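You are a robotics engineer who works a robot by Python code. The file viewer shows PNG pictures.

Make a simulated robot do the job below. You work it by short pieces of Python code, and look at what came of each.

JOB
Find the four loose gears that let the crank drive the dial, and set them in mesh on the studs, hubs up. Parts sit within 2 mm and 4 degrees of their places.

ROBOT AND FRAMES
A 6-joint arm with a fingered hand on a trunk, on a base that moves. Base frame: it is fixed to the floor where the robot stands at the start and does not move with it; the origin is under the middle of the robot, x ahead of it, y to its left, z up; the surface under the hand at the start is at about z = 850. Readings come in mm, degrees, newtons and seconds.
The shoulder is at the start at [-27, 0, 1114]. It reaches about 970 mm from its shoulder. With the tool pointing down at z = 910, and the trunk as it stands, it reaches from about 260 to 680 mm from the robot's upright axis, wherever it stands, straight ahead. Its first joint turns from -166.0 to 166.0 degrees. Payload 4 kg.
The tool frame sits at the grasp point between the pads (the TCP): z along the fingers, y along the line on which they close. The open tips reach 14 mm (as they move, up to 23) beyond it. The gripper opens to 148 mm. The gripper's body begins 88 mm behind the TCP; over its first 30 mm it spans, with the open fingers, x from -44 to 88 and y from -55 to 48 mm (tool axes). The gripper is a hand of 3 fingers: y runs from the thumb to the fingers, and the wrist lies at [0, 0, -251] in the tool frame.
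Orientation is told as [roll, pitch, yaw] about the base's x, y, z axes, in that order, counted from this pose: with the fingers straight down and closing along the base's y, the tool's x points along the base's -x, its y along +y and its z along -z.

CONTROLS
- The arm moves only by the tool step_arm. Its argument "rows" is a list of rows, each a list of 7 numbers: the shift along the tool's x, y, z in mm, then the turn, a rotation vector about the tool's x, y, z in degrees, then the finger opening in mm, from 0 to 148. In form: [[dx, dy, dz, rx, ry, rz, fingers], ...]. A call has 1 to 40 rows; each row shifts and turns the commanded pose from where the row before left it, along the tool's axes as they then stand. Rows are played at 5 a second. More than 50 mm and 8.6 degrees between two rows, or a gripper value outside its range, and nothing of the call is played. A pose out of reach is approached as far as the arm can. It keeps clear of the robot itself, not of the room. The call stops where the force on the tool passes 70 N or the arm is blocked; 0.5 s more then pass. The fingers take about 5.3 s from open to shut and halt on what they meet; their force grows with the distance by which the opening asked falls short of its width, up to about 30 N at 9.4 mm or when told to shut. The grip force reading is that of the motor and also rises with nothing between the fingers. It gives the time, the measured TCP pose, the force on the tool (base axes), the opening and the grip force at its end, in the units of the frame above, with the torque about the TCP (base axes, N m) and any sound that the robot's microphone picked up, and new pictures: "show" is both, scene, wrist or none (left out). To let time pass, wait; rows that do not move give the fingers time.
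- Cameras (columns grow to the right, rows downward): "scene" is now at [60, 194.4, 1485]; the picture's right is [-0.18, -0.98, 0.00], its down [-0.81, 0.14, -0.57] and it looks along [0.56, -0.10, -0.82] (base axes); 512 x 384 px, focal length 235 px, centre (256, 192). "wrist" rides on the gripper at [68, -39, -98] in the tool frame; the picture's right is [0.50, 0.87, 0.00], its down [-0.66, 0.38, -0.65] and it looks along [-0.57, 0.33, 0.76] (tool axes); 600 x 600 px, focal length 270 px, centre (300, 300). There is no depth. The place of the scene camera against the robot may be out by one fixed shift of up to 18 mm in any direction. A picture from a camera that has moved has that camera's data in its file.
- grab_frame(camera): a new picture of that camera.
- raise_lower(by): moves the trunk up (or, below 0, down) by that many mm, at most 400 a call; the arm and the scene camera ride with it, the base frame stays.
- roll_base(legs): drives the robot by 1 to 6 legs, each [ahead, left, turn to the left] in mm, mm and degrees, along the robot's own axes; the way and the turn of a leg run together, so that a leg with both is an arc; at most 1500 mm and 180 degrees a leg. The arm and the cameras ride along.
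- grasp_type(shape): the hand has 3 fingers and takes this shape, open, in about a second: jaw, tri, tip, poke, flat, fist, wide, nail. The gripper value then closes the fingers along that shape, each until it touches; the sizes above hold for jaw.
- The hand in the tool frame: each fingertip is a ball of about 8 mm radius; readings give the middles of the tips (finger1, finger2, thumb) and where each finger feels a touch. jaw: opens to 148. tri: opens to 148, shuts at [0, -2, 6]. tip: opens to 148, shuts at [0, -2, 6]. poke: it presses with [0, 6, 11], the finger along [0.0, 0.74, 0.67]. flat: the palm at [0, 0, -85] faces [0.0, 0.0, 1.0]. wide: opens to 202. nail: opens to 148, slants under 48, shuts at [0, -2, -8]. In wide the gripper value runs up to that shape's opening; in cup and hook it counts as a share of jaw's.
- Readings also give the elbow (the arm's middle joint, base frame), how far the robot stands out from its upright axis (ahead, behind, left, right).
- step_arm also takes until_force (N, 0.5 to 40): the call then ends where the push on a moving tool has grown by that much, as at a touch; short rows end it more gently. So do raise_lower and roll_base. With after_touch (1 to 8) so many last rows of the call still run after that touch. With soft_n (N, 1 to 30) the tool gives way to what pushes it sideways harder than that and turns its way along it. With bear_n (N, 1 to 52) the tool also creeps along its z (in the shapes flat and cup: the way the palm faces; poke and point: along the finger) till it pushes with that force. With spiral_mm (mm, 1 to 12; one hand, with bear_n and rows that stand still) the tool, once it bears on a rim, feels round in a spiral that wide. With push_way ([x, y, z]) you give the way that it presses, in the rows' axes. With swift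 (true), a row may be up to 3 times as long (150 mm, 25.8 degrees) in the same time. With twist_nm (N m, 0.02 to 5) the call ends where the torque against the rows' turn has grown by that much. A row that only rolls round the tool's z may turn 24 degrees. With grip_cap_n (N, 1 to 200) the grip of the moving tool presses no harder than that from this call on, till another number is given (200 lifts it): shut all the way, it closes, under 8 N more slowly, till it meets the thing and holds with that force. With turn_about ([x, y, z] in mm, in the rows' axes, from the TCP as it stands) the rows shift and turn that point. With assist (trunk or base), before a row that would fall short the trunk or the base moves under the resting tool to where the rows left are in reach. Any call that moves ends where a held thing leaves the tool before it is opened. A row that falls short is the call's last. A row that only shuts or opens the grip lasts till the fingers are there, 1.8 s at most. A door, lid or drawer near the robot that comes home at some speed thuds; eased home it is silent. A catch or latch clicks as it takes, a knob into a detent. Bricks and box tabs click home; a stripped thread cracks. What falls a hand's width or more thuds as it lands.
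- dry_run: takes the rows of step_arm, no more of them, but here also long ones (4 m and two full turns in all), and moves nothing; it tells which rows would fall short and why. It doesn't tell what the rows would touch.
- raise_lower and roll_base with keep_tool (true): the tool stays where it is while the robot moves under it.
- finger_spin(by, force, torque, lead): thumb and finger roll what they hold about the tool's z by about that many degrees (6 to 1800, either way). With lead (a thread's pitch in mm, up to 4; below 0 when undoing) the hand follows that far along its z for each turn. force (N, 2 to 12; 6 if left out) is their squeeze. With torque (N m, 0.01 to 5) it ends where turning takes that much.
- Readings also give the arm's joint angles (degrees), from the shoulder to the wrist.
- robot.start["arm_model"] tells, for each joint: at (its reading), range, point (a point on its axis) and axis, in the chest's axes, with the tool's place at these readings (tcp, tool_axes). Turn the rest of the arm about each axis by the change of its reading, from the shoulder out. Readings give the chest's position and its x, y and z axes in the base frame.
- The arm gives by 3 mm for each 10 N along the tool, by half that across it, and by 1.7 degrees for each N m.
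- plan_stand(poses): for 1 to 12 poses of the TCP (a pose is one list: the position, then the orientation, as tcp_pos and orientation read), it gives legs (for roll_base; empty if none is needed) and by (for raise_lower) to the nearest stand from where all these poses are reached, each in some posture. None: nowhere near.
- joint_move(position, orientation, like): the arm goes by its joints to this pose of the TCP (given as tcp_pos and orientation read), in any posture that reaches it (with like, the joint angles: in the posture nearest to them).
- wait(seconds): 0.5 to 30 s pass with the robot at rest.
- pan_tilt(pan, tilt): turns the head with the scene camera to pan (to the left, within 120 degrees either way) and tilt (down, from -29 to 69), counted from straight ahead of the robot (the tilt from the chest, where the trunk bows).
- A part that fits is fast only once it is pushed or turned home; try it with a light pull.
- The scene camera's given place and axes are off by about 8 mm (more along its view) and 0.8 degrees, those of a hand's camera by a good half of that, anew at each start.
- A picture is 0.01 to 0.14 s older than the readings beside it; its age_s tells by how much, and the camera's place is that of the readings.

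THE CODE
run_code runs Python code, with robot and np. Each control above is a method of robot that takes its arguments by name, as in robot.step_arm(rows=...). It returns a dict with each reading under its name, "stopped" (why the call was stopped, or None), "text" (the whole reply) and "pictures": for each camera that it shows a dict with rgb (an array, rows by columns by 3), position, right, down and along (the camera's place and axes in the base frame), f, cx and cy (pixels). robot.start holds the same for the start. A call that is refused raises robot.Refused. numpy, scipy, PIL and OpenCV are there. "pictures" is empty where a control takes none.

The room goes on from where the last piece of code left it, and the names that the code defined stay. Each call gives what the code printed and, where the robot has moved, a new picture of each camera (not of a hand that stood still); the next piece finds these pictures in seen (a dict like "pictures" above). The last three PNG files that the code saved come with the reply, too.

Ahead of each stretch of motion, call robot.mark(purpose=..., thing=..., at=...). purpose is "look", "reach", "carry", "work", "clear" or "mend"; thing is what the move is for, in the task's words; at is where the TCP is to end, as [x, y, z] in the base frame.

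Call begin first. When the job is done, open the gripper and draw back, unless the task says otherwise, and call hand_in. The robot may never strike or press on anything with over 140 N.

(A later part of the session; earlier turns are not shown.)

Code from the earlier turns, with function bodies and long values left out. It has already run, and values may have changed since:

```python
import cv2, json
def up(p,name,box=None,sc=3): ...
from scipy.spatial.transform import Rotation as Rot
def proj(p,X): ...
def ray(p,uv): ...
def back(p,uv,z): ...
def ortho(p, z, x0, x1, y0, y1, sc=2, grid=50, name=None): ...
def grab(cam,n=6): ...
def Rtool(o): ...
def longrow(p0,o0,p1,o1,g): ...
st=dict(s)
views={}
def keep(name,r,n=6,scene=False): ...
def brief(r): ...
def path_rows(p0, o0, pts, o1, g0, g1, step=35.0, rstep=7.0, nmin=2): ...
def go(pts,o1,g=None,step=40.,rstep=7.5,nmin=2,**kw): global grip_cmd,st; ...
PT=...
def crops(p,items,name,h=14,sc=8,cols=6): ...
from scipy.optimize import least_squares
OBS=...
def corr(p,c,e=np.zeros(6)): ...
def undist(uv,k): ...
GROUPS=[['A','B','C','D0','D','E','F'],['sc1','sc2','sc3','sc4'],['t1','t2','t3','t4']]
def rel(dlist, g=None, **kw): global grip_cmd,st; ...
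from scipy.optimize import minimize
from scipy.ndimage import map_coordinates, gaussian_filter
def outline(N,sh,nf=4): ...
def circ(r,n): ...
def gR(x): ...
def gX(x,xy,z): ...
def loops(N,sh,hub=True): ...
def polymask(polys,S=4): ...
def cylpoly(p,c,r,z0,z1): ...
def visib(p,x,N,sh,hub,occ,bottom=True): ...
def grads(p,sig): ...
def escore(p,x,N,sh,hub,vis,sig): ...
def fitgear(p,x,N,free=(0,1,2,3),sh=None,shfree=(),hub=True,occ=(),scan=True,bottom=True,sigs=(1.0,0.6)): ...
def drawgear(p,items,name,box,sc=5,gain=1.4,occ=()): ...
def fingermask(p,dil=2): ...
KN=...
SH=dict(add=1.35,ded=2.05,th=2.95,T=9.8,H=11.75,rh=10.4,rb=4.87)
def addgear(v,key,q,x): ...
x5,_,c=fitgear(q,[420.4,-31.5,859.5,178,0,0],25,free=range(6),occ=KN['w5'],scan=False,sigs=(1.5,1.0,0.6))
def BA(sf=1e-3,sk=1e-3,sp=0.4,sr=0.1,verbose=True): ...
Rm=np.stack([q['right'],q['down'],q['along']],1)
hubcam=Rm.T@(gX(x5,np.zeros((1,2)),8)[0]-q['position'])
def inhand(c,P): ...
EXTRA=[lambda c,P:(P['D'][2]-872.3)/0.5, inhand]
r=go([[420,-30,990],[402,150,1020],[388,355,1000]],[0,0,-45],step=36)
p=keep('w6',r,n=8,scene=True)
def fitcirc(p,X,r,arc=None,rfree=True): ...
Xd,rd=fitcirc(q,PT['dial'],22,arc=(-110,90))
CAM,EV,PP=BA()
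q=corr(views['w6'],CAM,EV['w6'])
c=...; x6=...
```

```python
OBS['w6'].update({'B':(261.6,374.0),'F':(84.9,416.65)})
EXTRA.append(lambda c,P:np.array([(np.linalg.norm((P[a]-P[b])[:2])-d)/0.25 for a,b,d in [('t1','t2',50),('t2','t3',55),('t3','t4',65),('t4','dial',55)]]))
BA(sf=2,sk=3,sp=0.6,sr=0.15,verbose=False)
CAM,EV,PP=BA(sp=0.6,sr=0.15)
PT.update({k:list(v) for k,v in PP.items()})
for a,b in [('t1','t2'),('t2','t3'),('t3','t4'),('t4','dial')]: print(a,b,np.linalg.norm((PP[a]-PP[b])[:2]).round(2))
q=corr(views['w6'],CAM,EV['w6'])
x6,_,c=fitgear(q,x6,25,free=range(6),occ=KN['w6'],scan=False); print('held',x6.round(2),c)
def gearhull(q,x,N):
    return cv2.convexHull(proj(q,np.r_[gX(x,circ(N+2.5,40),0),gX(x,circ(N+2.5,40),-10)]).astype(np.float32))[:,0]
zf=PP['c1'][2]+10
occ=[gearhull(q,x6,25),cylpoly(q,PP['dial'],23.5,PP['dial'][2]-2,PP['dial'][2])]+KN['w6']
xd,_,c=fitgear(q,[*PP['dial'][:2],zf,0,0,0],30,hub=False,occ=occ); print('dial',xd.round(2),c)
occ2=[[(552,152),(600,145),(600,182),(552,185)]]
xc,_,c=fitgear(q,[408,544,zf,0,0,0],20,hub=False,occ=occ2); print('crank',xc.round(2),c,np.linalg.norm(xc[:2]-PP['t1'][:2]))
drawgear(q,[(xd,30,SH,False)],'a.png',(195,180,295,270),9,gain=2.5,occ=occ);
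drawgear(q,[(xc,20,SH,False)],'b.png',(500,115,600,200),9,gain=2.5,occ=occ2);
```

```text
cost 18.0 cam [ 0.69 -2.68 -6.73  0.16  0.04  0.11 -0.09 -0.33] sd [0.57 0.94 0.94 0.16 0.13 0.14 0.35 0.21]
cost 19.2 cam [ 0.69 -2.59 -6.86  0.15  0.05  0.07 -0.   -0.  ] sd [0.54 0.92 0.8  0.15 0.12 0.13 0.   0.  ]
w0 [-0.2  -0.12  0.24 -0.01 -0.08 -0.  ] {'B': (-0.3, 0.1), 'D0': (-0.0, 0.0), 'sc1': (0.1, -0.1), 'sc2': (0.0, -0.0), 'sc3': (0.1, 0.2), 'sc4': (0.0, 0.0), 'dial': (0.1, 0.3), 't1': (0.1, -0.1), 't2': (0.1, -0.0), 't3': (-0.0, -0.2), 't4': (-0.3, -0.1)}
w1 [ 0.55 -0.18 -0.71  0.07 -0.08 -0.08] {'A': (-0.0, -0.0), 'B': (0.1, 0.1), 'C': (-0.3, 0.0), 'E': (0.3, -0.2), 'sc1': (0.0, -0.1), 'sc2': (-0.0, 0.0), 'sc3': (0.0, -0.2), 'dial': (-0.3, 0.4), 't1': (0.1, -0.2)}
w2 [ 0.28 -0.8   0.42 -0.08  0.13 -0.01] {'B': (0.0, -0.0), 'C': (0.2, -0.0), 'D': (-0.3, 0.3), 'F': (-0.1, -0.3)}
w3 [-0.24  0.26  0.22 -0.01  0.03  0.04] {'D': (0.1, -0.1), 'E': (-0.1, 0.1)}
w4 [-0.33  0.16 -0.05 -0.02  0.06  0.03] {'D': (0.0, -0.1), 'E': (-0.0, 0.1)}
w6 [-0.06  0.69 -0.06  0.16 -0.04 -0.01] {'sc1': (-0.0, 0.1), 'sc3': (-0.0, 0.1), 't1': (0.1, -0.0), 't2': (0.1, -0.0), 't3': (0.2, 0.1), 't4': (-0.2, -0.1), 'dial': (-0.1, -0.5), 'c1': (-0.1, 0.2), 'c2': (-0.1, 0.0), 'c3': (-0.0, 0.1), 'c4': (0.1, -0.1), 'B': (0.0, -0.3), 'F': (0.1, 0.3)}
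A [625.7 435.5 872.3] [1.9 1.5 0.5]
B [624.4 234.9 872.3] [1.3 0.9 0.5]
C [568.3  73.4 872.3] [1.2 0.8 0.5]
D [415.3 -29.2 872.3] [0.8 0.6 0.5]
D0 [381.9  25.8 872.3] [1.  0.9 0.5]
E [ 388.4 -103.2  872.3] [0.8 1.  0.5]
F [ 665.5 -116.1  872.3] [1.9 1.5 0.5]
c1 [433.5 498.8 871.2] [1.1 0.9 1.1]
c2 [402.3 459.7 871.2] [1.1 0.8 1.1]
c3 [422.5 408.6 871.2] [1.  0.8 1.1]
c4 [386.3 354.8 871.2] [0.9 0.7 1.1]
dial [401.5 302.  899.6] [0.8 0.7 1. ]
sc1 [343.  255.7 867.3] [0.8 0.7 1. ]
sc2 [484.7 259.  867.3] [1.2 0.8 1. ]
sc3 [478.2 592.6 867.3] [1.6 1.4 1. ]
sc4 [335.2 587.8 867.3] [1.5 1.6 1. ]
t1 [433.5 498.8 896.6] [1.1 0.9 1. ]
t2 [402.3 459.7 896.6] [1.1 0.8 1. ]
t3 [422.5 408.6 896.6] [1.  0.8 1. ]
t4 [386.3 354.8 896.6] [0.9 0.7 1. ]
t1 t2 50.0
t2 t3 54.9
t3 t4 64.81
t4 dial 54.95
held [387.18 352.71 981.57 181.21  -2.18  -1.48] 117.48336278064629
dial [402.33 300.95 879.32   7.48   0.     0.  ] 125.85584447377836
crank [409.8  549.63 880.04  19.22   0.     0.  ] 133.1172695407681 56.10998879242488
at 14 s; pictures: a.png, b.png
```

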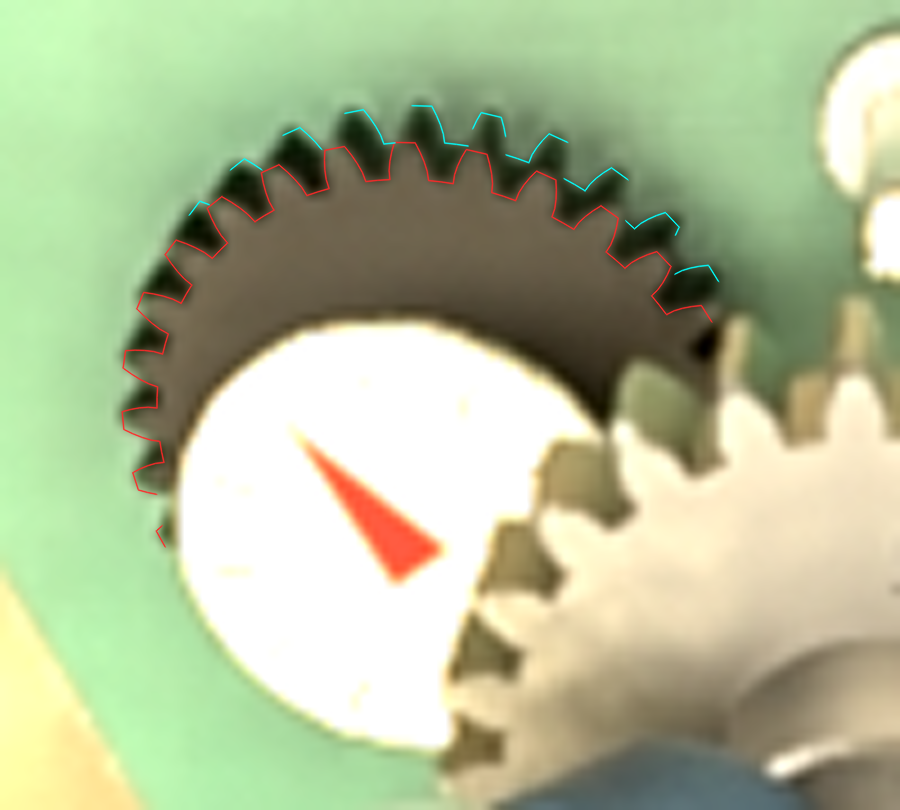

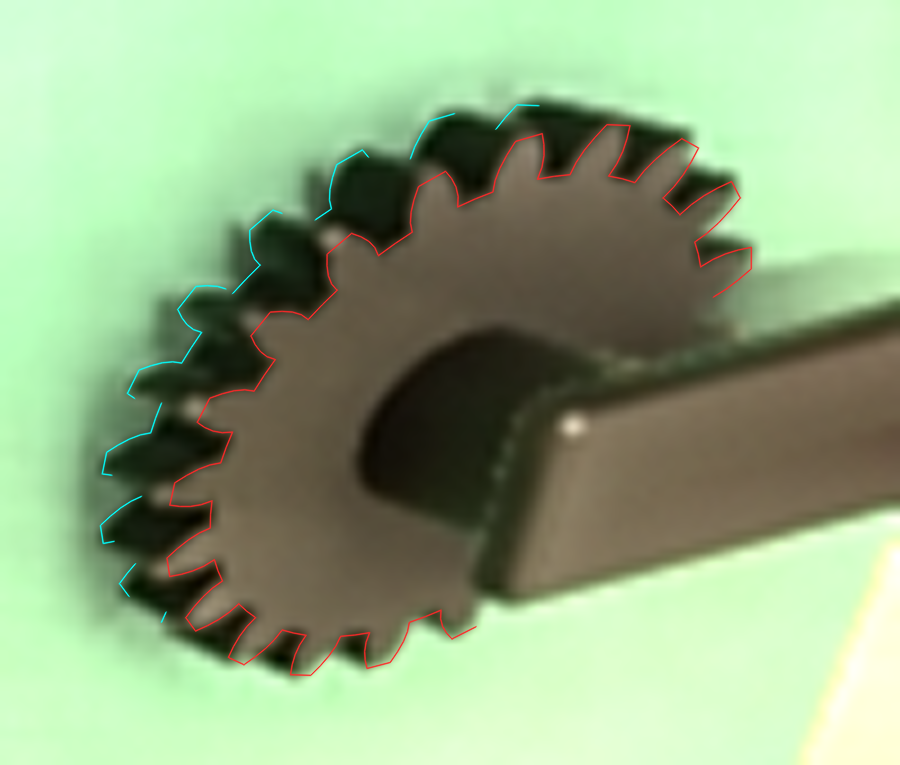

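```python
AX={'dial':(PP['dial'][:2]+xd[:2])/2,'4':PP['t4'][:2]+[.3,-.1],'3':PP['t3'][:2]+[.4,.1],'2':PP['t2'][:2]+[.3,.3],'1':PP['t1'][:2]+[.4,.4],'crank':xc[:2]+[-.1,-.3]}
NT={'dial':30,'4':25,'3':40,'2':15,'1':35,'crank':20}
def mesh(i,phi,j,near=None):
    d=AX[j]-AX[i]; al=np.degrees(np.arctan2(d[1],d[0])); ui=(al-phi)*NT[i]/360
    pj=al+180-(0.5-ui)*360/NT[j]; P=360/NT[j]
    return pj%P if near is None else near+(pj-near+P/2)%P-P/2
ph={'dial':xd[3]}
order=['dial','4','3','2','1','crank']
for a,b in zip(order,order[1:]): ph[b]=mesh(a,ph[a],b)
print(ph,xc[3]%18)
def tool_for(xnow,xgoal):
    Rg=gR(xgoal)@gR(xnow).T
    p1=np.array(xgoal[:3])+Rg@(np.array(st['tcp_pos'])-np.array(xnow[:3])); R1=Rg@Rtool(st['orientation'])
    return p1,Rot.from_matrix(R1@np.diag([-1.,1,-1])).as_euler('xyz',degrees=True)
goal=[*AX['4'],912,mesh('dial',xd[3],'4',x6[3]),0,0]
p1,o1=tool_for(x6,goal); print(goal,p1,o1)
robot.mark(purpose='carry',thing='25-tooth gear to the stud beside the dial',at=[float(a) for a in p1])
r=go(p1,o1,nmin=8)
p=keep('w7',r,n=8)
q=corr(p,CAM,EV['w6'])
crops(p,[(k,proj(q,PT[k])) for k in ['sc1','c1','c2','c3','t1','t2','t3']],'b.png',h=22,cols=4)
x7,_,c=fitgear(q,goal,25,free=range(6),occ=KN['w6'],scan=False,sigs=(1.5,1,.6)); print('held',x7.round(2),c)
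drawgear(q,[(x7,25,SH,True)],'a.png',(150,190,430,340),5,occ=KN['w6']);
```

```text
{'dial': np.float64(7.476879419009127), '4': np.float64(8.286266681252757), '3': np.float64(0.5315948352301234), '2': np.float64(23.73429960614169), '1': np.float64(1.521517745953128), 'crank': np.float64(0.5603320915076893)} 1.217126943557009
[np.float64(386.61807854823434), np.float64(354.72569241763847), 912, np.float64(181.08626668125277), 0, 0] [388.76554184 357.5450512  932.10764354] [  0.39902539   2.88694939 -45.10805332]
{'t': 15.9, 'stopped': None, 'tcp_pos': [389.3, 356.0, 932.9], 'orientation': [0.4, 2.9, -45.4], 'contact_force': [-0.3, 0.3, -2.0], 'ft_torque': [0.03, -0.01, 0.0], 'finger_gap': 23.1, 'grip_force': 30.0, 'fingertips': [[11.5, 5.2, 2.5], [-8.8, 5.0, 0.8], [0.2, -12.2, 1.6]]}
touch: [[10.3, 1.2, 10.7], [-7.1, 2.4, 9.4], [1.2, -14.0, 11.7]] | joint angles: [-40.2, 32.2, 0.0, 93.1, -3.2, 48.3, -2.7] | joints allow a turn about the tool's z of: [170.0, -170.0]
held [384.21 355.5  921.2  181.25  -1.18  -2.8 ] 76.3605788510156
at 16 s; pictures: scene, wrist, b.png, a.png
```

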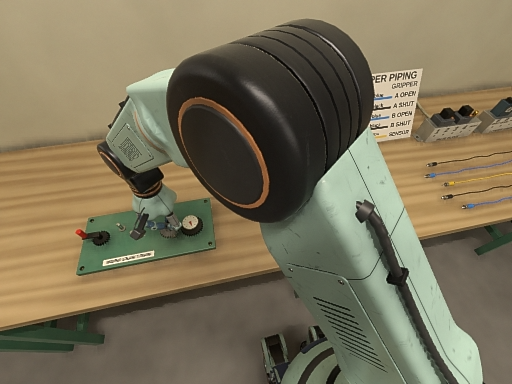

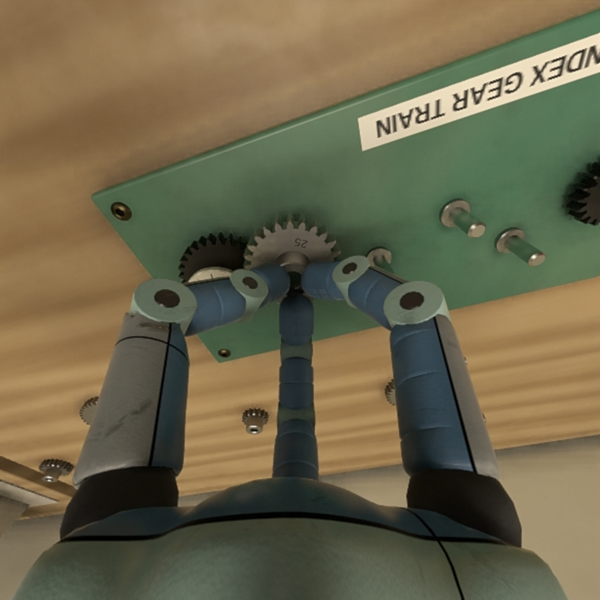

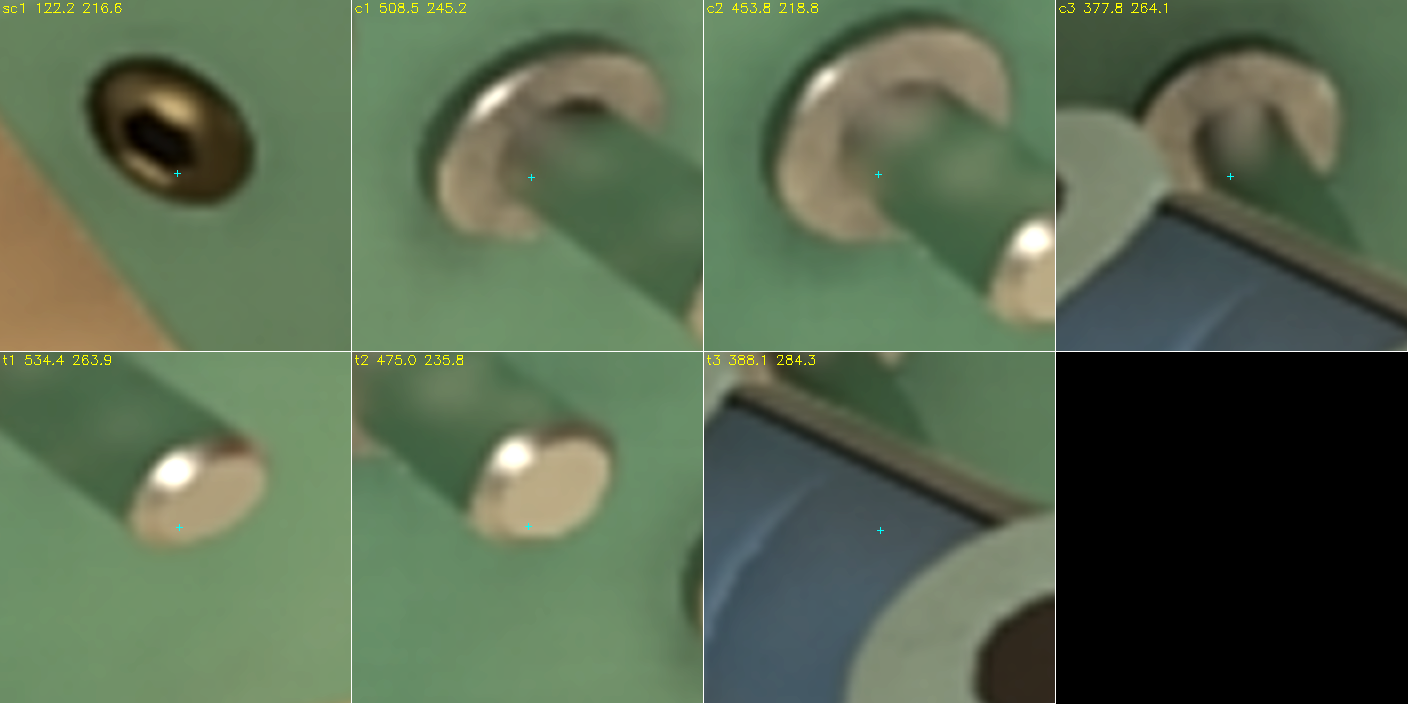

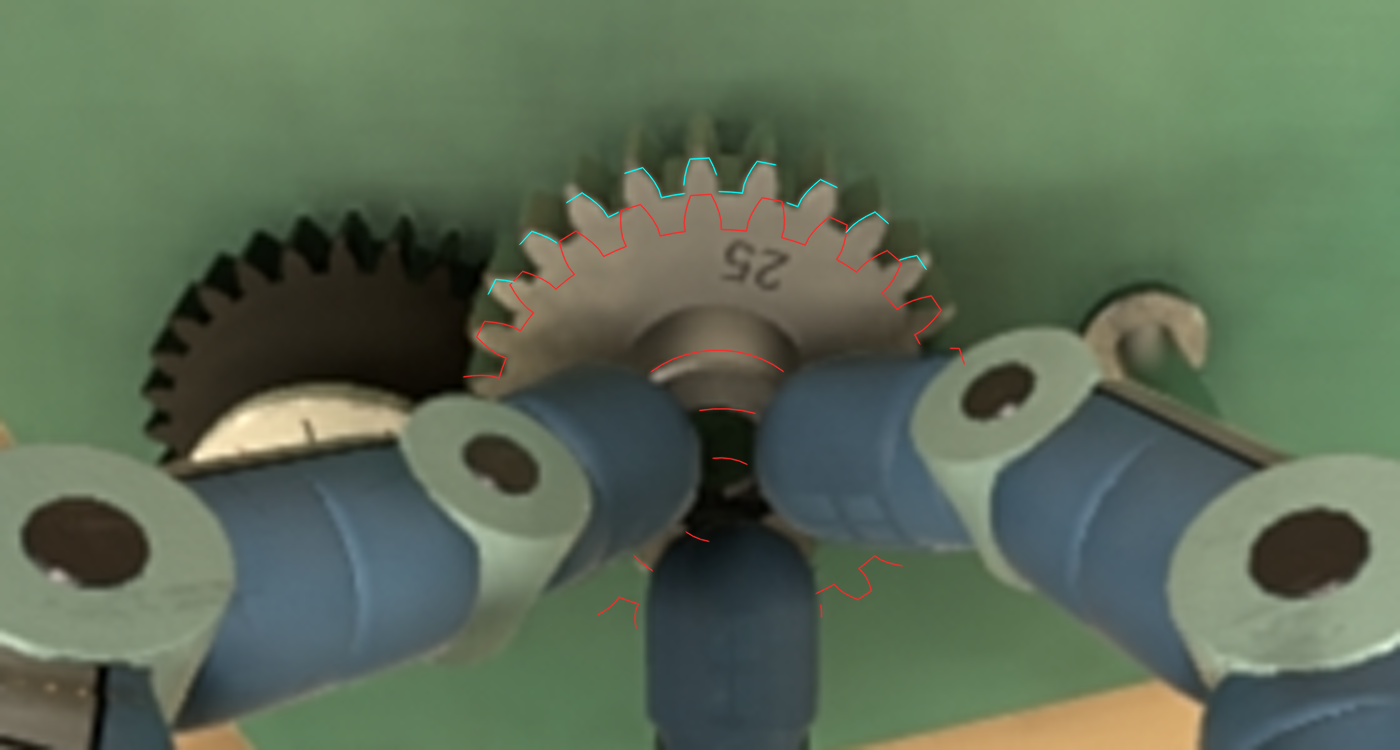

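```python
for v in ['w0','w1','w2','w3','w4','w5','w6','w7']:
    p=views[v];Rt=Rtool(p['ori']);print(v,p['tcp'],p['ori'],(Rt.T@(p['position']-p['tcp'])).round(2),(Rt.T@p['along']).round(4),(Rt.T@p['right']).round(4),p['f'])
print(seen['wrist']['position'],views['w7']['position'])
def RM(q): return np.stack([q['right'],q['down'],q['along']],1)
def xfrom(X,R):
    n=R[:,2]; ax=np.cross([0,0,1],n); a=np.arcsin(np.linalg.norm(ax)); rv=ax/(np.linalg.norm(ax)+1e-12)*a
    Rz=Rot.from_rotvec(rv).as_matrix().T@R
    return np.r_[X,np.degrees(np.arctan2(Rz[1,0],Rz[0,0]))%360,np.degrees(rv[:2])]
def carry(x,qa,qb):
    R=RM(qb)@RM(qa).T
    return xfrom(qb['position']+R@(np.array(x[:3])-qa['position']),R@gR(x))
q6=corr(views['w6'],CAM,EV['w6']); q=corr(views['w7'],CAM,EV['w6'])
xp=carry(x6,q6,q); print(xp)
x7,_,c=fitgear(q,xp,25,free=range(6),occ=KN['w6'],scan=False); print('held',x7.round(2),c)
```

```text
w0 [ 248.1  241.4 1108.8] [0. 0. 0.] [ 68.2 -39.4 -99.8] [-0.5663  0.3267  0.7567] [0.5003 0.8659 0.0005] 269.8
w1 [ 328.7  150.9 1031.2] [  0.3   0.1 -19.8] [ 67.67 -39.61 -99.69] [-0.5675  0.3256  0.7562] [0.5001 0.866  0.0024] 269.8
w2 [385.5  25.1 935.3] [ -0.1  -0.3 -45. ] [ 68.21 -39.49 -99.49] [-0.5659  0.3274  0.7567] [0.5009 0.8655 0.0002] 269.8
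w3 [419.5 -29.4 897.8] [ -0.2  -0.1 -45. ] [ 68.28 -40.93 -98.48] [-0.5663  0.3298  0.7553] [ 0.5006  0.8657 -0.0027] 269.8
w4 [420.2 -30.2 875. ] [ -0.1  -0.2 -45. ] [ 68.67 -39.63 -99.27] [-0.565   0.3286  0.7568] [ 0.5007  0.8656 -0.0021] 269.8
w5 [420.2 -30.3 874.9] [ -0.2  -0.2 -45. ] [ 68.81 -39.66 -99.2 ] [-0.5657  0.3295  0.7559] [ 0.5007  0.8656 -0.0027] 269.8
w6 [ 388.8  356.3 1001.6] [ -0.1   0.3 -45. ] [ 66.14 -40.06 -99.99] [-0.5681  0.3272  0.7552] [0.4999 0.8661 0.001 ] 269.8
w7 [389.3 356.  932.9] [  0.4   2.9 -45.4] [ 69.09 -40.64 -98.02] [-0.5664  0.3276  0.7562] [ 0.5006  0.8657 -0.0001] 269.8
[ 314.9  372.6 1034. ] [ 314.9  372.6 1034. ]
[384.46101282 355.20796918 910.83423123 180.84130404   0.09703156   0.07966575]
held [384.73 355.19 910.29 181.11   0.88   0.22] 120.55779327357482
at 16 s; pictures: none, as the robot has not moved
```

```python
def pnp(v,obs,sp=1.5,sr=0.2,P=None):
    P=P or PT
    def res(e):
        q=corr(views[v],CAM,e)
        return np.r_[((proj(q,np.array([P[k] for k in obs]))-np.array(list(obs.values())))/0.3).ravel(),e[:3]/sp,e[3:]/sr]
    o=least_squares(res,np.zeros(6)); print('pnp',v,o.x.round(2),dict(zip(obs,(o.fun[:-6]*.3).reshape(-1,2).round(1).tolist()))); return o.x
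ob={'sc1':(121.3,211.4),'c1':(510.9,241.3),'c2':(455.7,213.7),'c3':(379.0,258.7),'t1':(536.9,260.2),'t2':(476.9,231.0)}
e=pnp('w7',ob); q=corr(views['w7'],CAM,e)
for k in ['c1','c2','c3']:
    X,r_=fitcirc(q,PT[k],8.9,arc=(190,100) if k=='c3' else None); print(k,(X-PT[k]).round(2),r_,proj(q,X).round(1)); ob[k]=tuple(proj(q,X))
for k in ['t1','t2']:
    X,r_=fitcirc(q,PT[k],4.3); print(k,(X-PT[k]).round(2),r_,proj(q,X).round(1))
xp=carry(x6,q6,q)
occ=[gearhull(q,xp,25),cylpoly(q,PP['dial'],23.5,PP['dial'][2]-2,PP['dial'][2])]+KN['w6']
xd7,_,c=fitgear(q,xd,30,free=(0,1,3),hub=False,occ=occ,scan=False); print('dial',xd7.round(2),c)
x7,_,c=fitgear(q,xp,25,free=range(6),occ=KN['w6'],scan=False); print('held',xp.round(2),x7.round(2),c)
crops(q,[(k,proj(q,PT[k])) for k in ['sc1','sc2','c1','c2','c3','t1','t2','B','F']],'b.png',h=18,cols=5);
drawgear(q,[(x7,25,SH,True),(xd7,30,SH,False)],'a.png',(150,190,430,340),5,occ=KN['w6']);
```

```text
pnp w7 [ 1.92  0.54  0.16 -0.17 -0.37  0.01] {'sc1': [0.1, -0.3], 'c1': [-0.2, -0.3], 'c2': [0.0, 0.3], 'c3': [-0.3, 1.2], 't1': [0.0, -0.5], 't2': [0.2, -0.2]}
c1 [-0.19 -0.6   0.  ] 8.627856765474544 [509.9 241. ]
c2 [-0.09 -0.24  0.  ] 8.805219679250092 [455.4 214. ]
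c3 [-0.29 -0.09  0.  ] 8.908259215526208 [378.6 259.6]
t1 [ 0.25 -0.41  0.  ] 4.426976382726794 [536.1 260.2]
t2 [ 0.11 -0.49  0.  ] 4.421122888286968 [476.2 231.2]
dial [402.88 300.59 879.32   7.49   0.     0.  ] 123.28622742323591
held [387.16 354.36 911.61 180.86  -0.23  -0.24] [387.43 354.33 911.06 181.12   0.55  -0.11] 120.55778938432621
at 16 s; pictures: b.png, a.png
```

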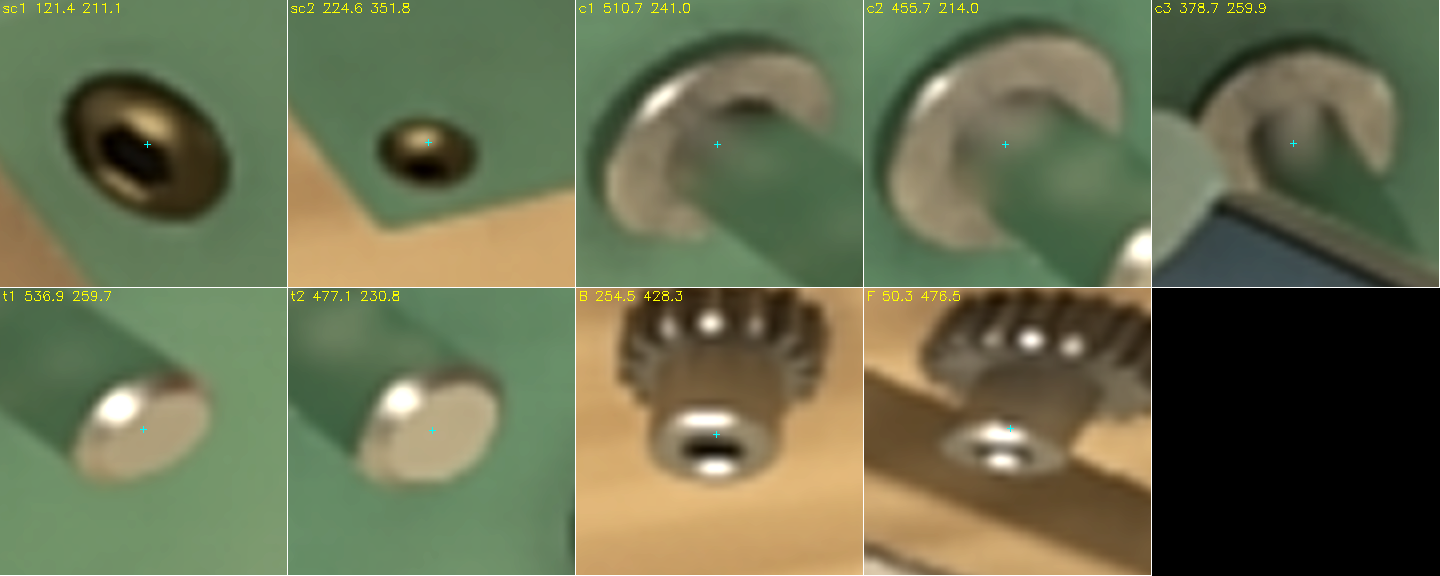

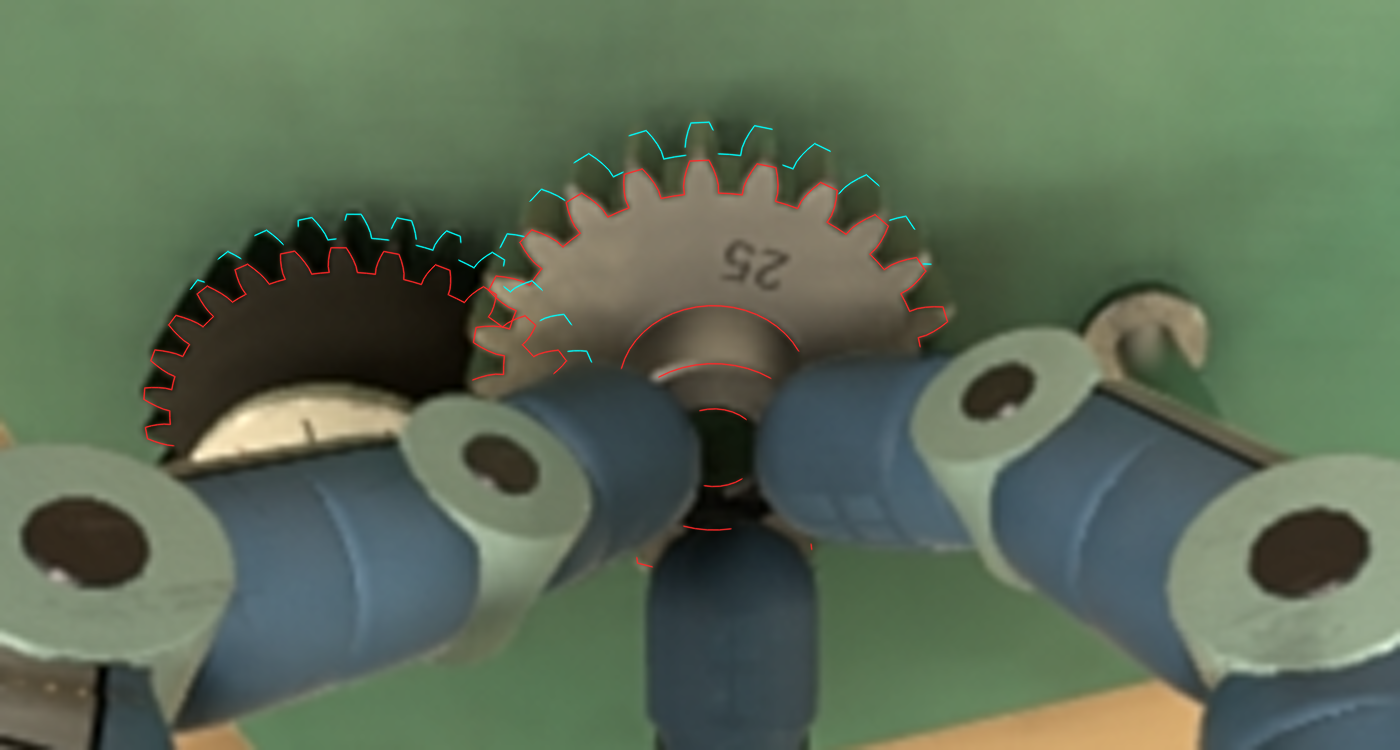

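```python
OBS['w7']=dict(ob,sc2=(224.6,352.9),B=(254.35,429.8),F=(49.55,479.0),t1=(536.6,260.0),t2=(476.6,230.9),dg=tuple(proj(q,xd7[:3])))
OBS['w6']['dg']=tuple(proj(q6,xd[:3])); OBS['w6']['cg']=tuple(proj(q6,xc[:3])); PT['dg']=list(xd[:3]); PT['cg']=list(xc[:3])
EXTRA[3]=lambda c,P:np.array([(np.linalg.norm((P[a]-P[b])[:2])-d-0.1)/0.3 for a,b,d in [('t1','t2',50),('t2','t3',55),('t3','t4',65),('t4','dg',55),('t1','cg',55)]])
EXTRA.append(lambda c,P:np.r_[(P['dg']-P['dial'])[:2]/0.3,(P['dg'][2]-P['c4'][2]-10)/0.4,(P['dg'][2]-P['cg'][2])/0.1])
q7old=q
CAM,EV,PP=BA(sp=0.9,sr=0.15); PT.update({k:list(v) for k,v in PP.items()})
for a,b in [('cg','t1'),('t1','t2'),('t2','t3'),('t3','t4'),('t4','dg')]: print(a,b,np.linalg.norm((PP[a]-PP[b])[:2]).round(2))
q=corr(views['w7'],CAM,EV['w7'])
print('held',carry(x7,q7old,q).round(2),carry(xp,q7old,q).round(2))
x7=carry(x7,q7old,q); q7=q
```

```text
cost 24.1 cam [ 0.71 -2.46 -6.97  0.17  0.13 -0.07 -0.   -0.  ] sd [0.54 0.87 0.79 0.13 0.12 0.13 0.   0.  ]
w0 [-0.63 -0.29  0.32 -0.03 -0.04  0.  ] {'B': (-0.2, 0.1), 'D0': (-0.0, 0.0), 'sc1': (0.1, -0.1), 'sc2': (0.0, 0.0), 'sc3': (0.1, 0.1), 'sc4': (-0.0, -0.0), 'dial': (0.1, 0.2), 't1': (0.1, -0.1), 't2': (0.1, -0.0), 't3': (0.0, -0.2), 't4': (-0.3, -0.1)}
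w1 [ 0.31 -0.38 -0.85  0.07 -0.06 -0.06] {'A': (0.0, 0.0), 'B': (0.1, 0.2), 'C': (-0.3, 0.1), 'E': (0.2, -0.2), 'sc1': (0.1, -0.2), 'sc2': (-0.0, 0.1), 'sc3': (0.0, -0.3), 'dial': (-0.3, 0.4), 't1': (0.1, -0.1)}
w2 [ 0.35 -1.04  0.46 -0.06  0.15  0.04] {'B': (0.0, -0.0), 'C': (0.2, -0.1), 'D': (-0.2, 0.3), 'F': (-0.1, -0.3)}
w3 [-0.26  0.39  0.39 -0.02  0.01  0.04] {'D': (0.1, -0.1), 'E': (-0.1, 0.1)}
w4 [-0.36  0.25  0.01 -0.02  0.03  0.04] {'D': (0.0, -0.1), 'E': (-0.0, 0.1)}
w6 [-0.89  0.88 -0.46  0.12 -0.   -0.01] {'sc1': (-0.1, 0.0), 'sc3': (0.0, 0.1), 't1': (0.2, 0.1), 't2': (0.2, -0.0), 't3': (0.2, 0.1), 't4': (-0.2, -0.0), 'dial': (-0.2, -0.5), 'c1': (-0.1, 0.3), 'c2': (-0.1, -0.0), 'c3': (-0.0, -0.1), 'c4': (0.1, -0.2), 'B': (-0.0, -0.1), 'F': (0.3, 0.3), 'dg': (0.1, -0.1), 'cg': (-0.1, 0.0)}
w7 [ 1.47  0.18  0.22  0.01 -0.08 -0.02] {'sc1': (0.0, 0.2), 'c1': (0.2, 0.1), 'c2': (-0.2, 0.1), 'c3': (-0.1, 0.3), 't1': (-0.0, -0.3), 't2': (0.2, -0.1), 'sc2': (-0.0, -0.1), 'B': (0.0, -0.1), 'F': (-0.2, -0.1), 'dg': (0.1, 0.0)}
A [623.9 435.8 872.3] [1.8 1.4 0.5]
B [623.4 235.6 872.3] [1.2 0.9 0.5]
C [568.   74.1 872.3] [1.2 0.8 0.5]
D [415.6 -29.  872.3] [0.9 0.8 0.5]
D0 [381.9  25.7 872.3] [1.  1.  0.5]
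E [ 388.8 -103.2  872.3] [0.9 1.2 0.5]
F [ 665.9 -115.   872.3] [1.8 1.5 0.5]
c1 [432.1 499.  870.7] [1.1 0.9 0.9]
c2 [400.9 459.8 870.8] [1.  0.8 0.9]
c3 [421.2 408.9 870.7] [0.9 0.8 0.9]
c4 [385.3 354.9 870.8] [0.8 0.7 0.9]
cg [407.6 548.5 881.1] [1.2 0.9 0.9]
dg [400.6 301.9 881. ] [0.8 0.7 0.9]
dial [400.6 302.1 899.4] [0.8 0.7 0.9]
sc1 [342.1 255.7 867.1] [0.7 0.7 0.9]
sc2 [484.1 259.4 867.1] [1.  0.7 0.9]
sc3 [476.2 592.5 867.1] [1.4 1.2 0.9]
sc4 [333.4 587.6 867.1] [1.4 1.5 0.9]
t1 [432.1 499.  896.4] [1.1 0.9 0.9]
t2 [400.9 459.8 896.3] [1.  0.8 0.9]
t3 [421.2 408.9 896.4] [0.9 0.8 0.9]
t4 [385.3 354.9 896.4] [0.8 0.7 0.9]
cg t1 55.31
t1 t2 50.0
t2 t3 54.84
t3 t4 64.77
t4 dg 55.13
held [386.37 354.5  910.82 181.25   0.7    0.21] [386.1  354.52 911.37 180.99  -0.08   0.07]
at 16 s; pictures: none, as the robot has not moved
```

```python
AX={'dial':PP['dg'][:2],'crank':PP['cg'][:2],**{i:PP['t'+i][:2] for i in '1234'}}
robot.mark(purpose='carry',thing='25-tooth gear onto its stud, in mesh with the dial',at=[388,357.5,902])
r=rel([[-0.5,0.2,-1],[-0.4,0.2,-1.5]]+[[0,0,-1.2]]*6+[[0,0,-2.5]]*3+[[0,0,-1.3]]*12,until_force=3.5)
p=keep('w8',r)
up(p,'a.png',(150,190,430,340),5)
```

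```text
{'t': 21.3, 'stopped': "stopped in row 23: the force on the tool changed by as much as was asked; the commanded pose now lies on the row's line, as far along as the tool got", 'tcp_pos': [387.2, 355.3, 900.9], 'orientation': [0.5, 2.8, -45.3], 'contact_force': [-0.5, 0.2, -0.7], 'ft_torque': [-0.01, 0.03, 0.0], 'finger_gap': 23.1, 'grip_force': 30.2, 'fingertips': [[11.5, 5.2, 2.5], [-8.8, 5.0, 0.8], [0.2, -12.2, 1.6]]}
touch: [[10.3, 2.4, 10.7], [-6.4, 2.7, 10.0], [0.8, -13.9, 10.6]] | joint angles: [-39.9, 35.1, 0.0, 93.8, -3.4, 44.7, -2.7] | joints allow a turn about the tool's z of: [170.0, -170.0] | stopped in row 23: the force on the tool changed by as much as was asked; the commanded pose now lies on the row's line, as far along as the tool got
at 21 s; pictures: scene, wrist, a.png
```

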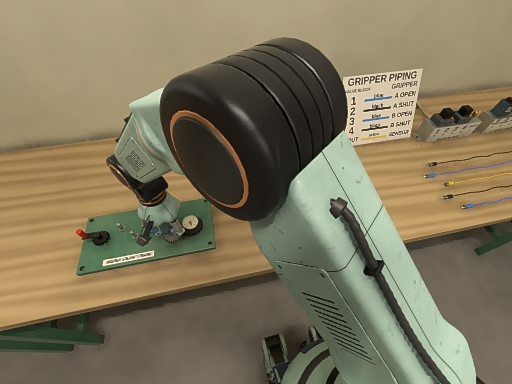

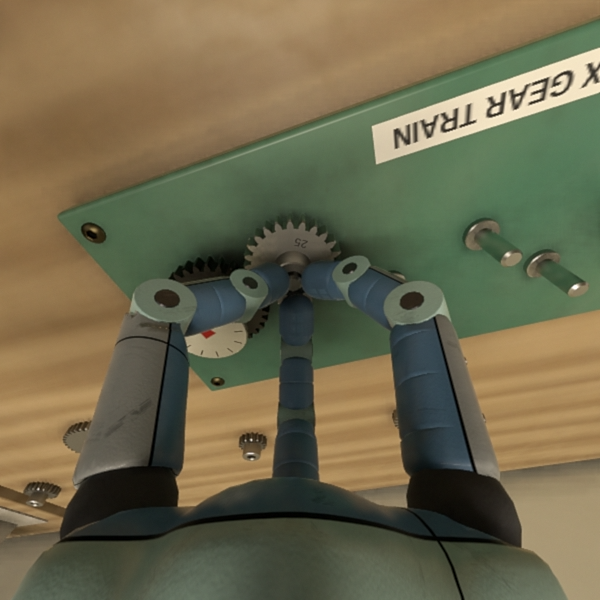

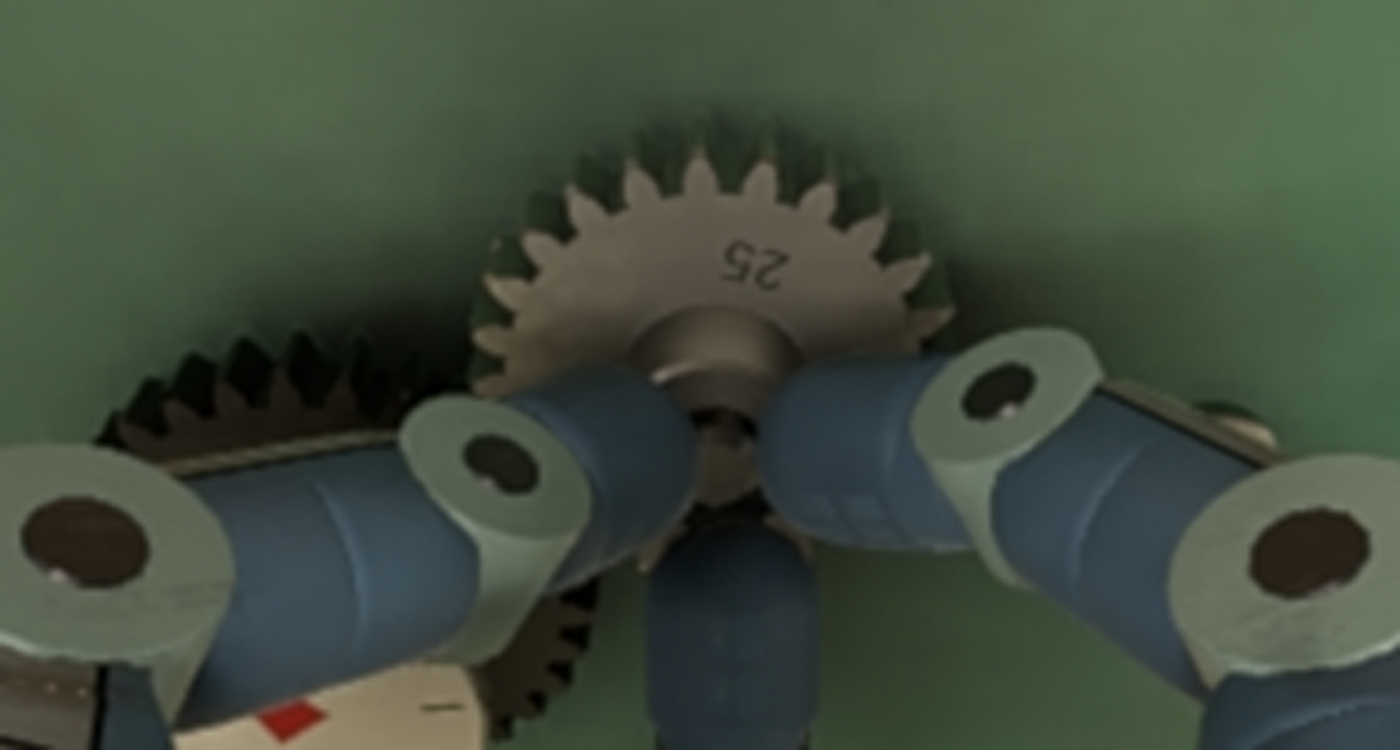

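```python
robot.mark(purpose='clear',thing='25-tooth gear',at=[387.5,356,901])
r=rel([[0,0,0,0,33]])
robot.mark(purpose='reach',thing='40-tooth loose gear',at=[568.5,75,897])
r=go([[387,356,1010],[540,120,1000],[568.5,75,940],[568.5,75,897]],[0,0,-45],g=33,step=38)
p=keep('w9',r,scene=True)
q=corr(p,CAM)
xC,_,c=fitgear(q,[568,74,860.5,0,0,0],40,occ=KN['w3']); print(xC.round(2),c)
drawgear(q,[(xC,40,SH,True)],'a.png',(200,170,400,340),6,occ=KN['w3']);
up(views['w9_s'],'b.png',(70,190,230,280),8)
```

```text
{'t': 22.5, 'stopped': None, 'tcp_pos': [387.2, 355.3, 900.8], 'orientation': [0.5, 2.8, -45.3], 'contact_force': [-0.4, -0.1, -0.6], 'ft_torque': [-0.02, -0.02, 0.0], 'finger_gap': 33.3, 'grip_force': 0.0, 'fingertips': [[21.7, 12.9, 5.9], [-21.2, 12.5, 6.7], [0.2, -25.1, 6.0]]}
mean force: [0.06, -0.05, 0.19] | joint angles: [-39.9, 35.1, 0.0, 93.9, -3.4, 44.6, -2.7] | joints allow a turn about the tool's z of: [170.0, -170.0]
{'t': 26.2, 'stopped': None, 'tcp_pos': [570.1, 74.5, 896.6], 'orientation': [-0.1, 0.2, -45.1], 'contact_force': [0.5, -0.3, -0.1], 'ft_torque': [-0.01, 0.02, 0.02], 'finger_gap': 33.2, 'grip_force': 0.0, 'fingertips': [[21.7, 12.9, 5.9], [-21.2, 12.5, 6.7], [0.2, -25.1, 6.0]]}
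joint angles: [-7.3, 40.8, 0.0, 79.2, -1.2, 51.9, -37.0] | joints allow a turn about the tool's z of: [210.0, -130.0]
[566.91  75.19 860.43   3.5    0.     0.  ] 126.87128489799142
at 26 s; pictures: scene, wrist, a.png, b.png
```

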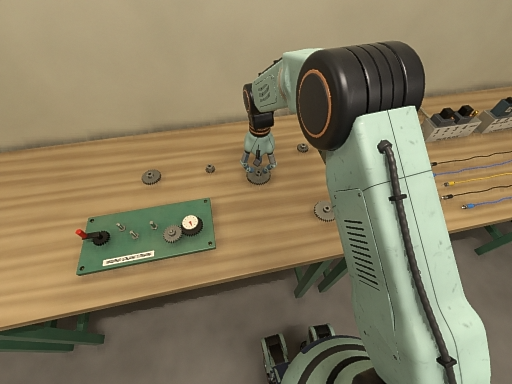

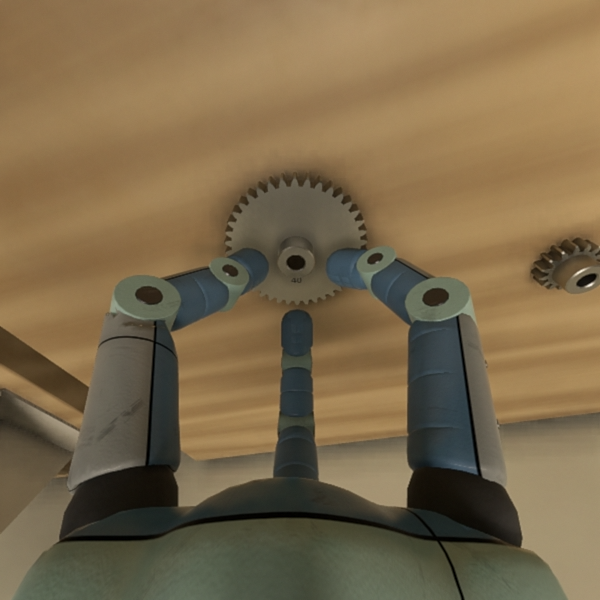

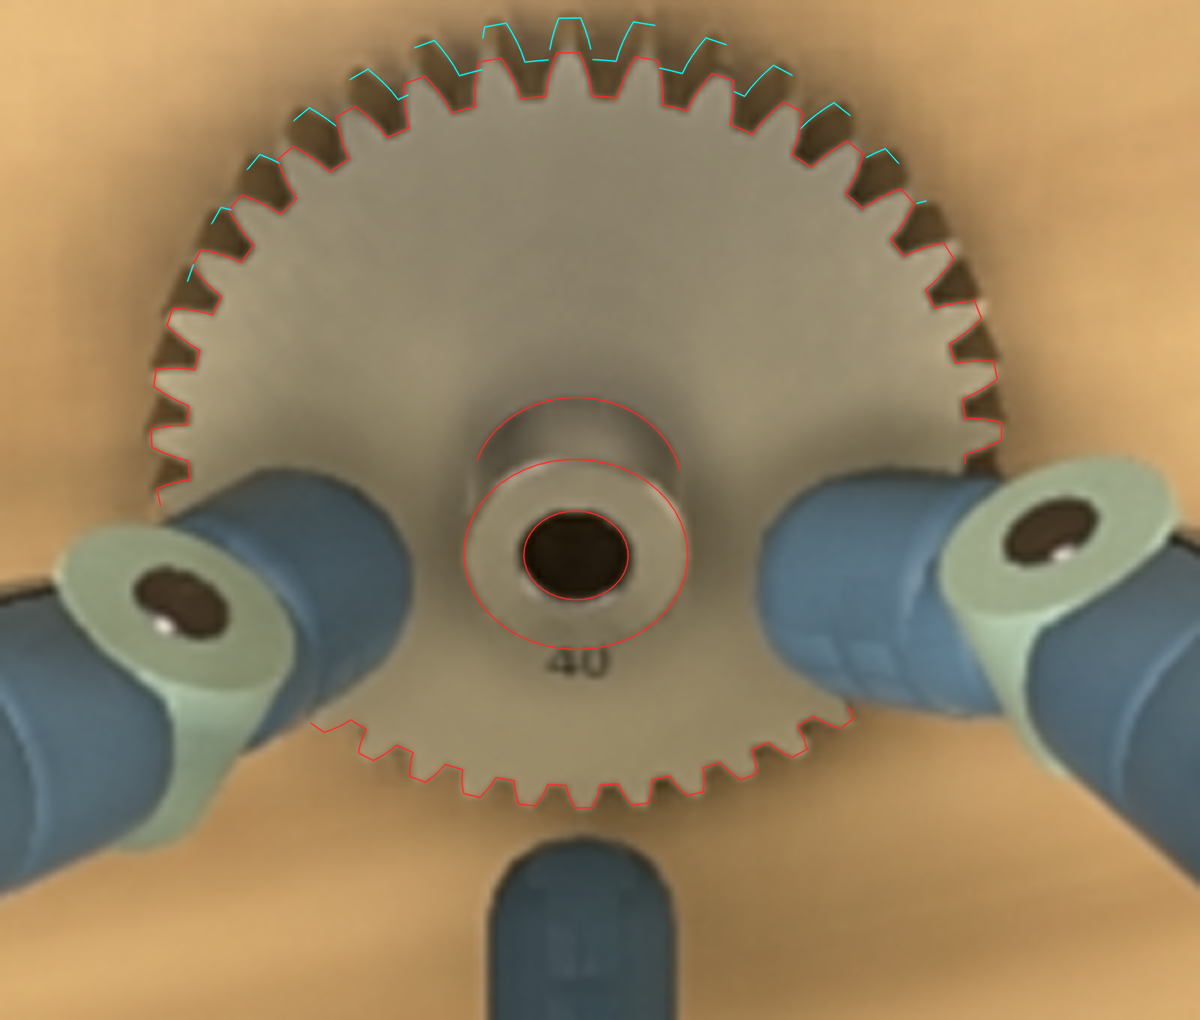

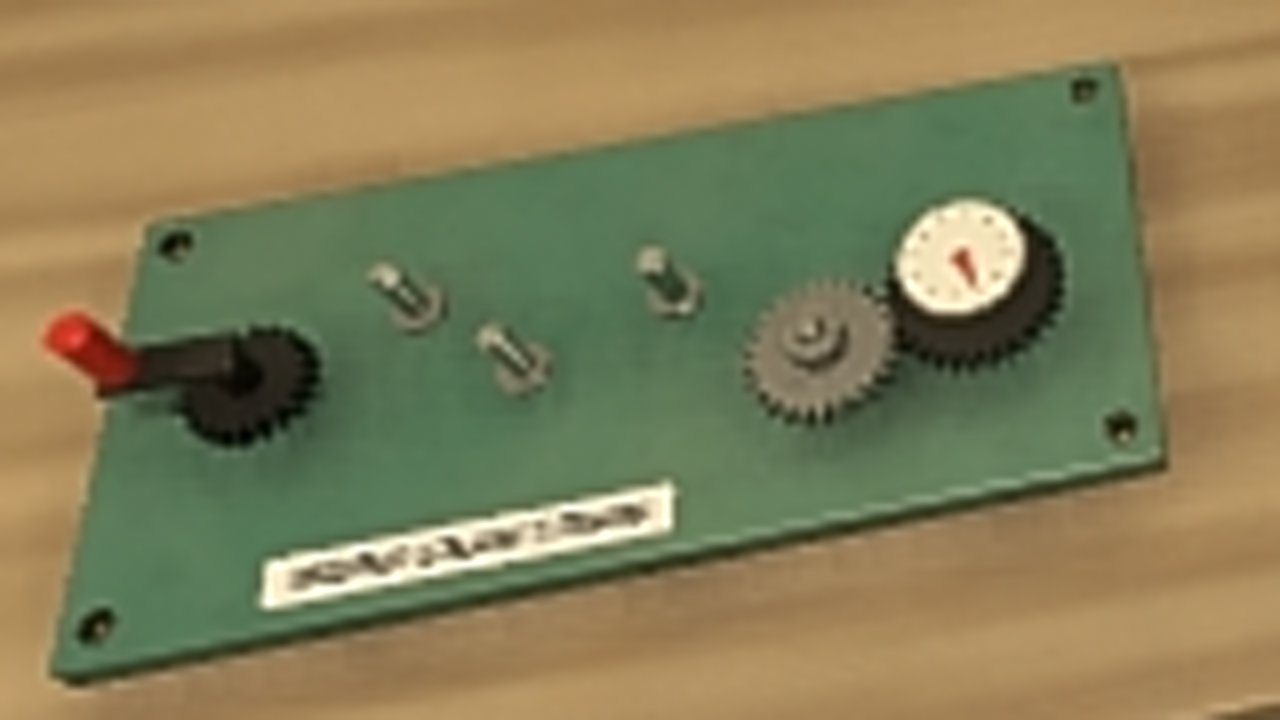

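```python
def grasp_delta(q,x): return np.array(x[:3])-(q['position']+RM(q)@hubcam-[0,0,8.4])
d=grasp_delta(q,xC); print(d)
def descend_to_face(d,g=29):
    h=-d[2]-3
    w=np.array([.17,.26,.26,.19,.12])
    return rel([[d[0]*a,d[1]*a,-h*a] for a in w]+[[0,0,-1]]*7,g=g,until_force=3)
robot.mark(purpose='reach',thing='40-tooth loose gear',at=[float(a) for a in np.array(st['tcp_pos'])+d])
r=descend_to_face(d)
if r['stopped'] and r['tcp_pos'][2]<879:
    r=rel([[0,0,-0.4,0,22],[0,0,-0.4,0,14],[0,0,0,0,14],[0,0,0,0,14]],grip_cap_n=12)
p=keep('w10',r)
q=corr(p,CAM)
x10,_,c=fitgear(q,np.r_[q['position']+RM(q)@hubcam-[0,0,8.4],xC[3:]],40,occ=KN['w5'])
x10,_,c=fitgear(q,x10,40,free=range(6),occ=KN['w5'],scan=False); print(x10.round(2),c,grasp_delta(q,x10))
drawgear(q,[(x10,40,SH,True)],'a.png',(200,170,400,340),6,occ=KN['w5']);
```

```text
[ -1.19057832   0.51219723 -21.56498077]
{'t': 28.9, 'stopped': "stopped in row 11: the force on the tool changed by as much as was asked; the commanded pose now lies on the row's line, as far along as the tool got", 'tcp_pos': [569.2, 76.7, 874.3], 'orientation': [-0.2, 0.1, -45.1], 'contact_force': [0.0, 0.1, 0.4], 'ft_torque': [0.01, -0.01, -0.01], 'finger_gap': 28.7, 'grip_force': 0.1, 'fingertips': [[19.3, 11.2, 6.0], [-19.1, 11.3, 6.0], [0.0, -22.2, 5.7]]}
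touch: [-, -, [-1.5, -23.9, 15.6]] | joint angles: [-7.4, 42.6, 0.0, 79.8, -1.3, 49.6, -36.8] | joints allow a turn about the tool's z of: [210.0, -130.0] | stopped in row 11: the force on the tool changed by as much as was asked; the commanded pose now lies on the row's line, as far along as the tool got
{'t': 30.3, 'stopped': None, 'tcp_pos': [569.5, 76.4, 873.8], 'orientation': [-0.1, 0.1, -45.1], 'contact_force': [-0.2, -0.2, -0.1], 'ft_torque': [0.02, 0.01, 0.04], 'finger_gap': 25.3, 'grip_force': 7.8, 'fingertips': [[12.9, 7.5, 3.6], [-12.5, 8.5, 3.2], [-0.3, -17.6, 5.4]]}
mean force: [-0.95, -0.03, 0.76] | touch: [[9.9, 3.9, 4.1], [-8.3, 3.9, 3.1], [0.7, -11.4, 5.9]] | joint angles: [-7.3, 42.7, 0.0, 79.8, -1.2, 49.5, -36.8] | joints allow a turn about the tool's z of: [210.0, -130.0]
[567.59  74.71 860.69   3.28   0.07   0.05] 122.96281905206928 [ 0.45928892 -0.30140183  0.67526042]
at 30 s; pictures: scene, wrist, a.png
```

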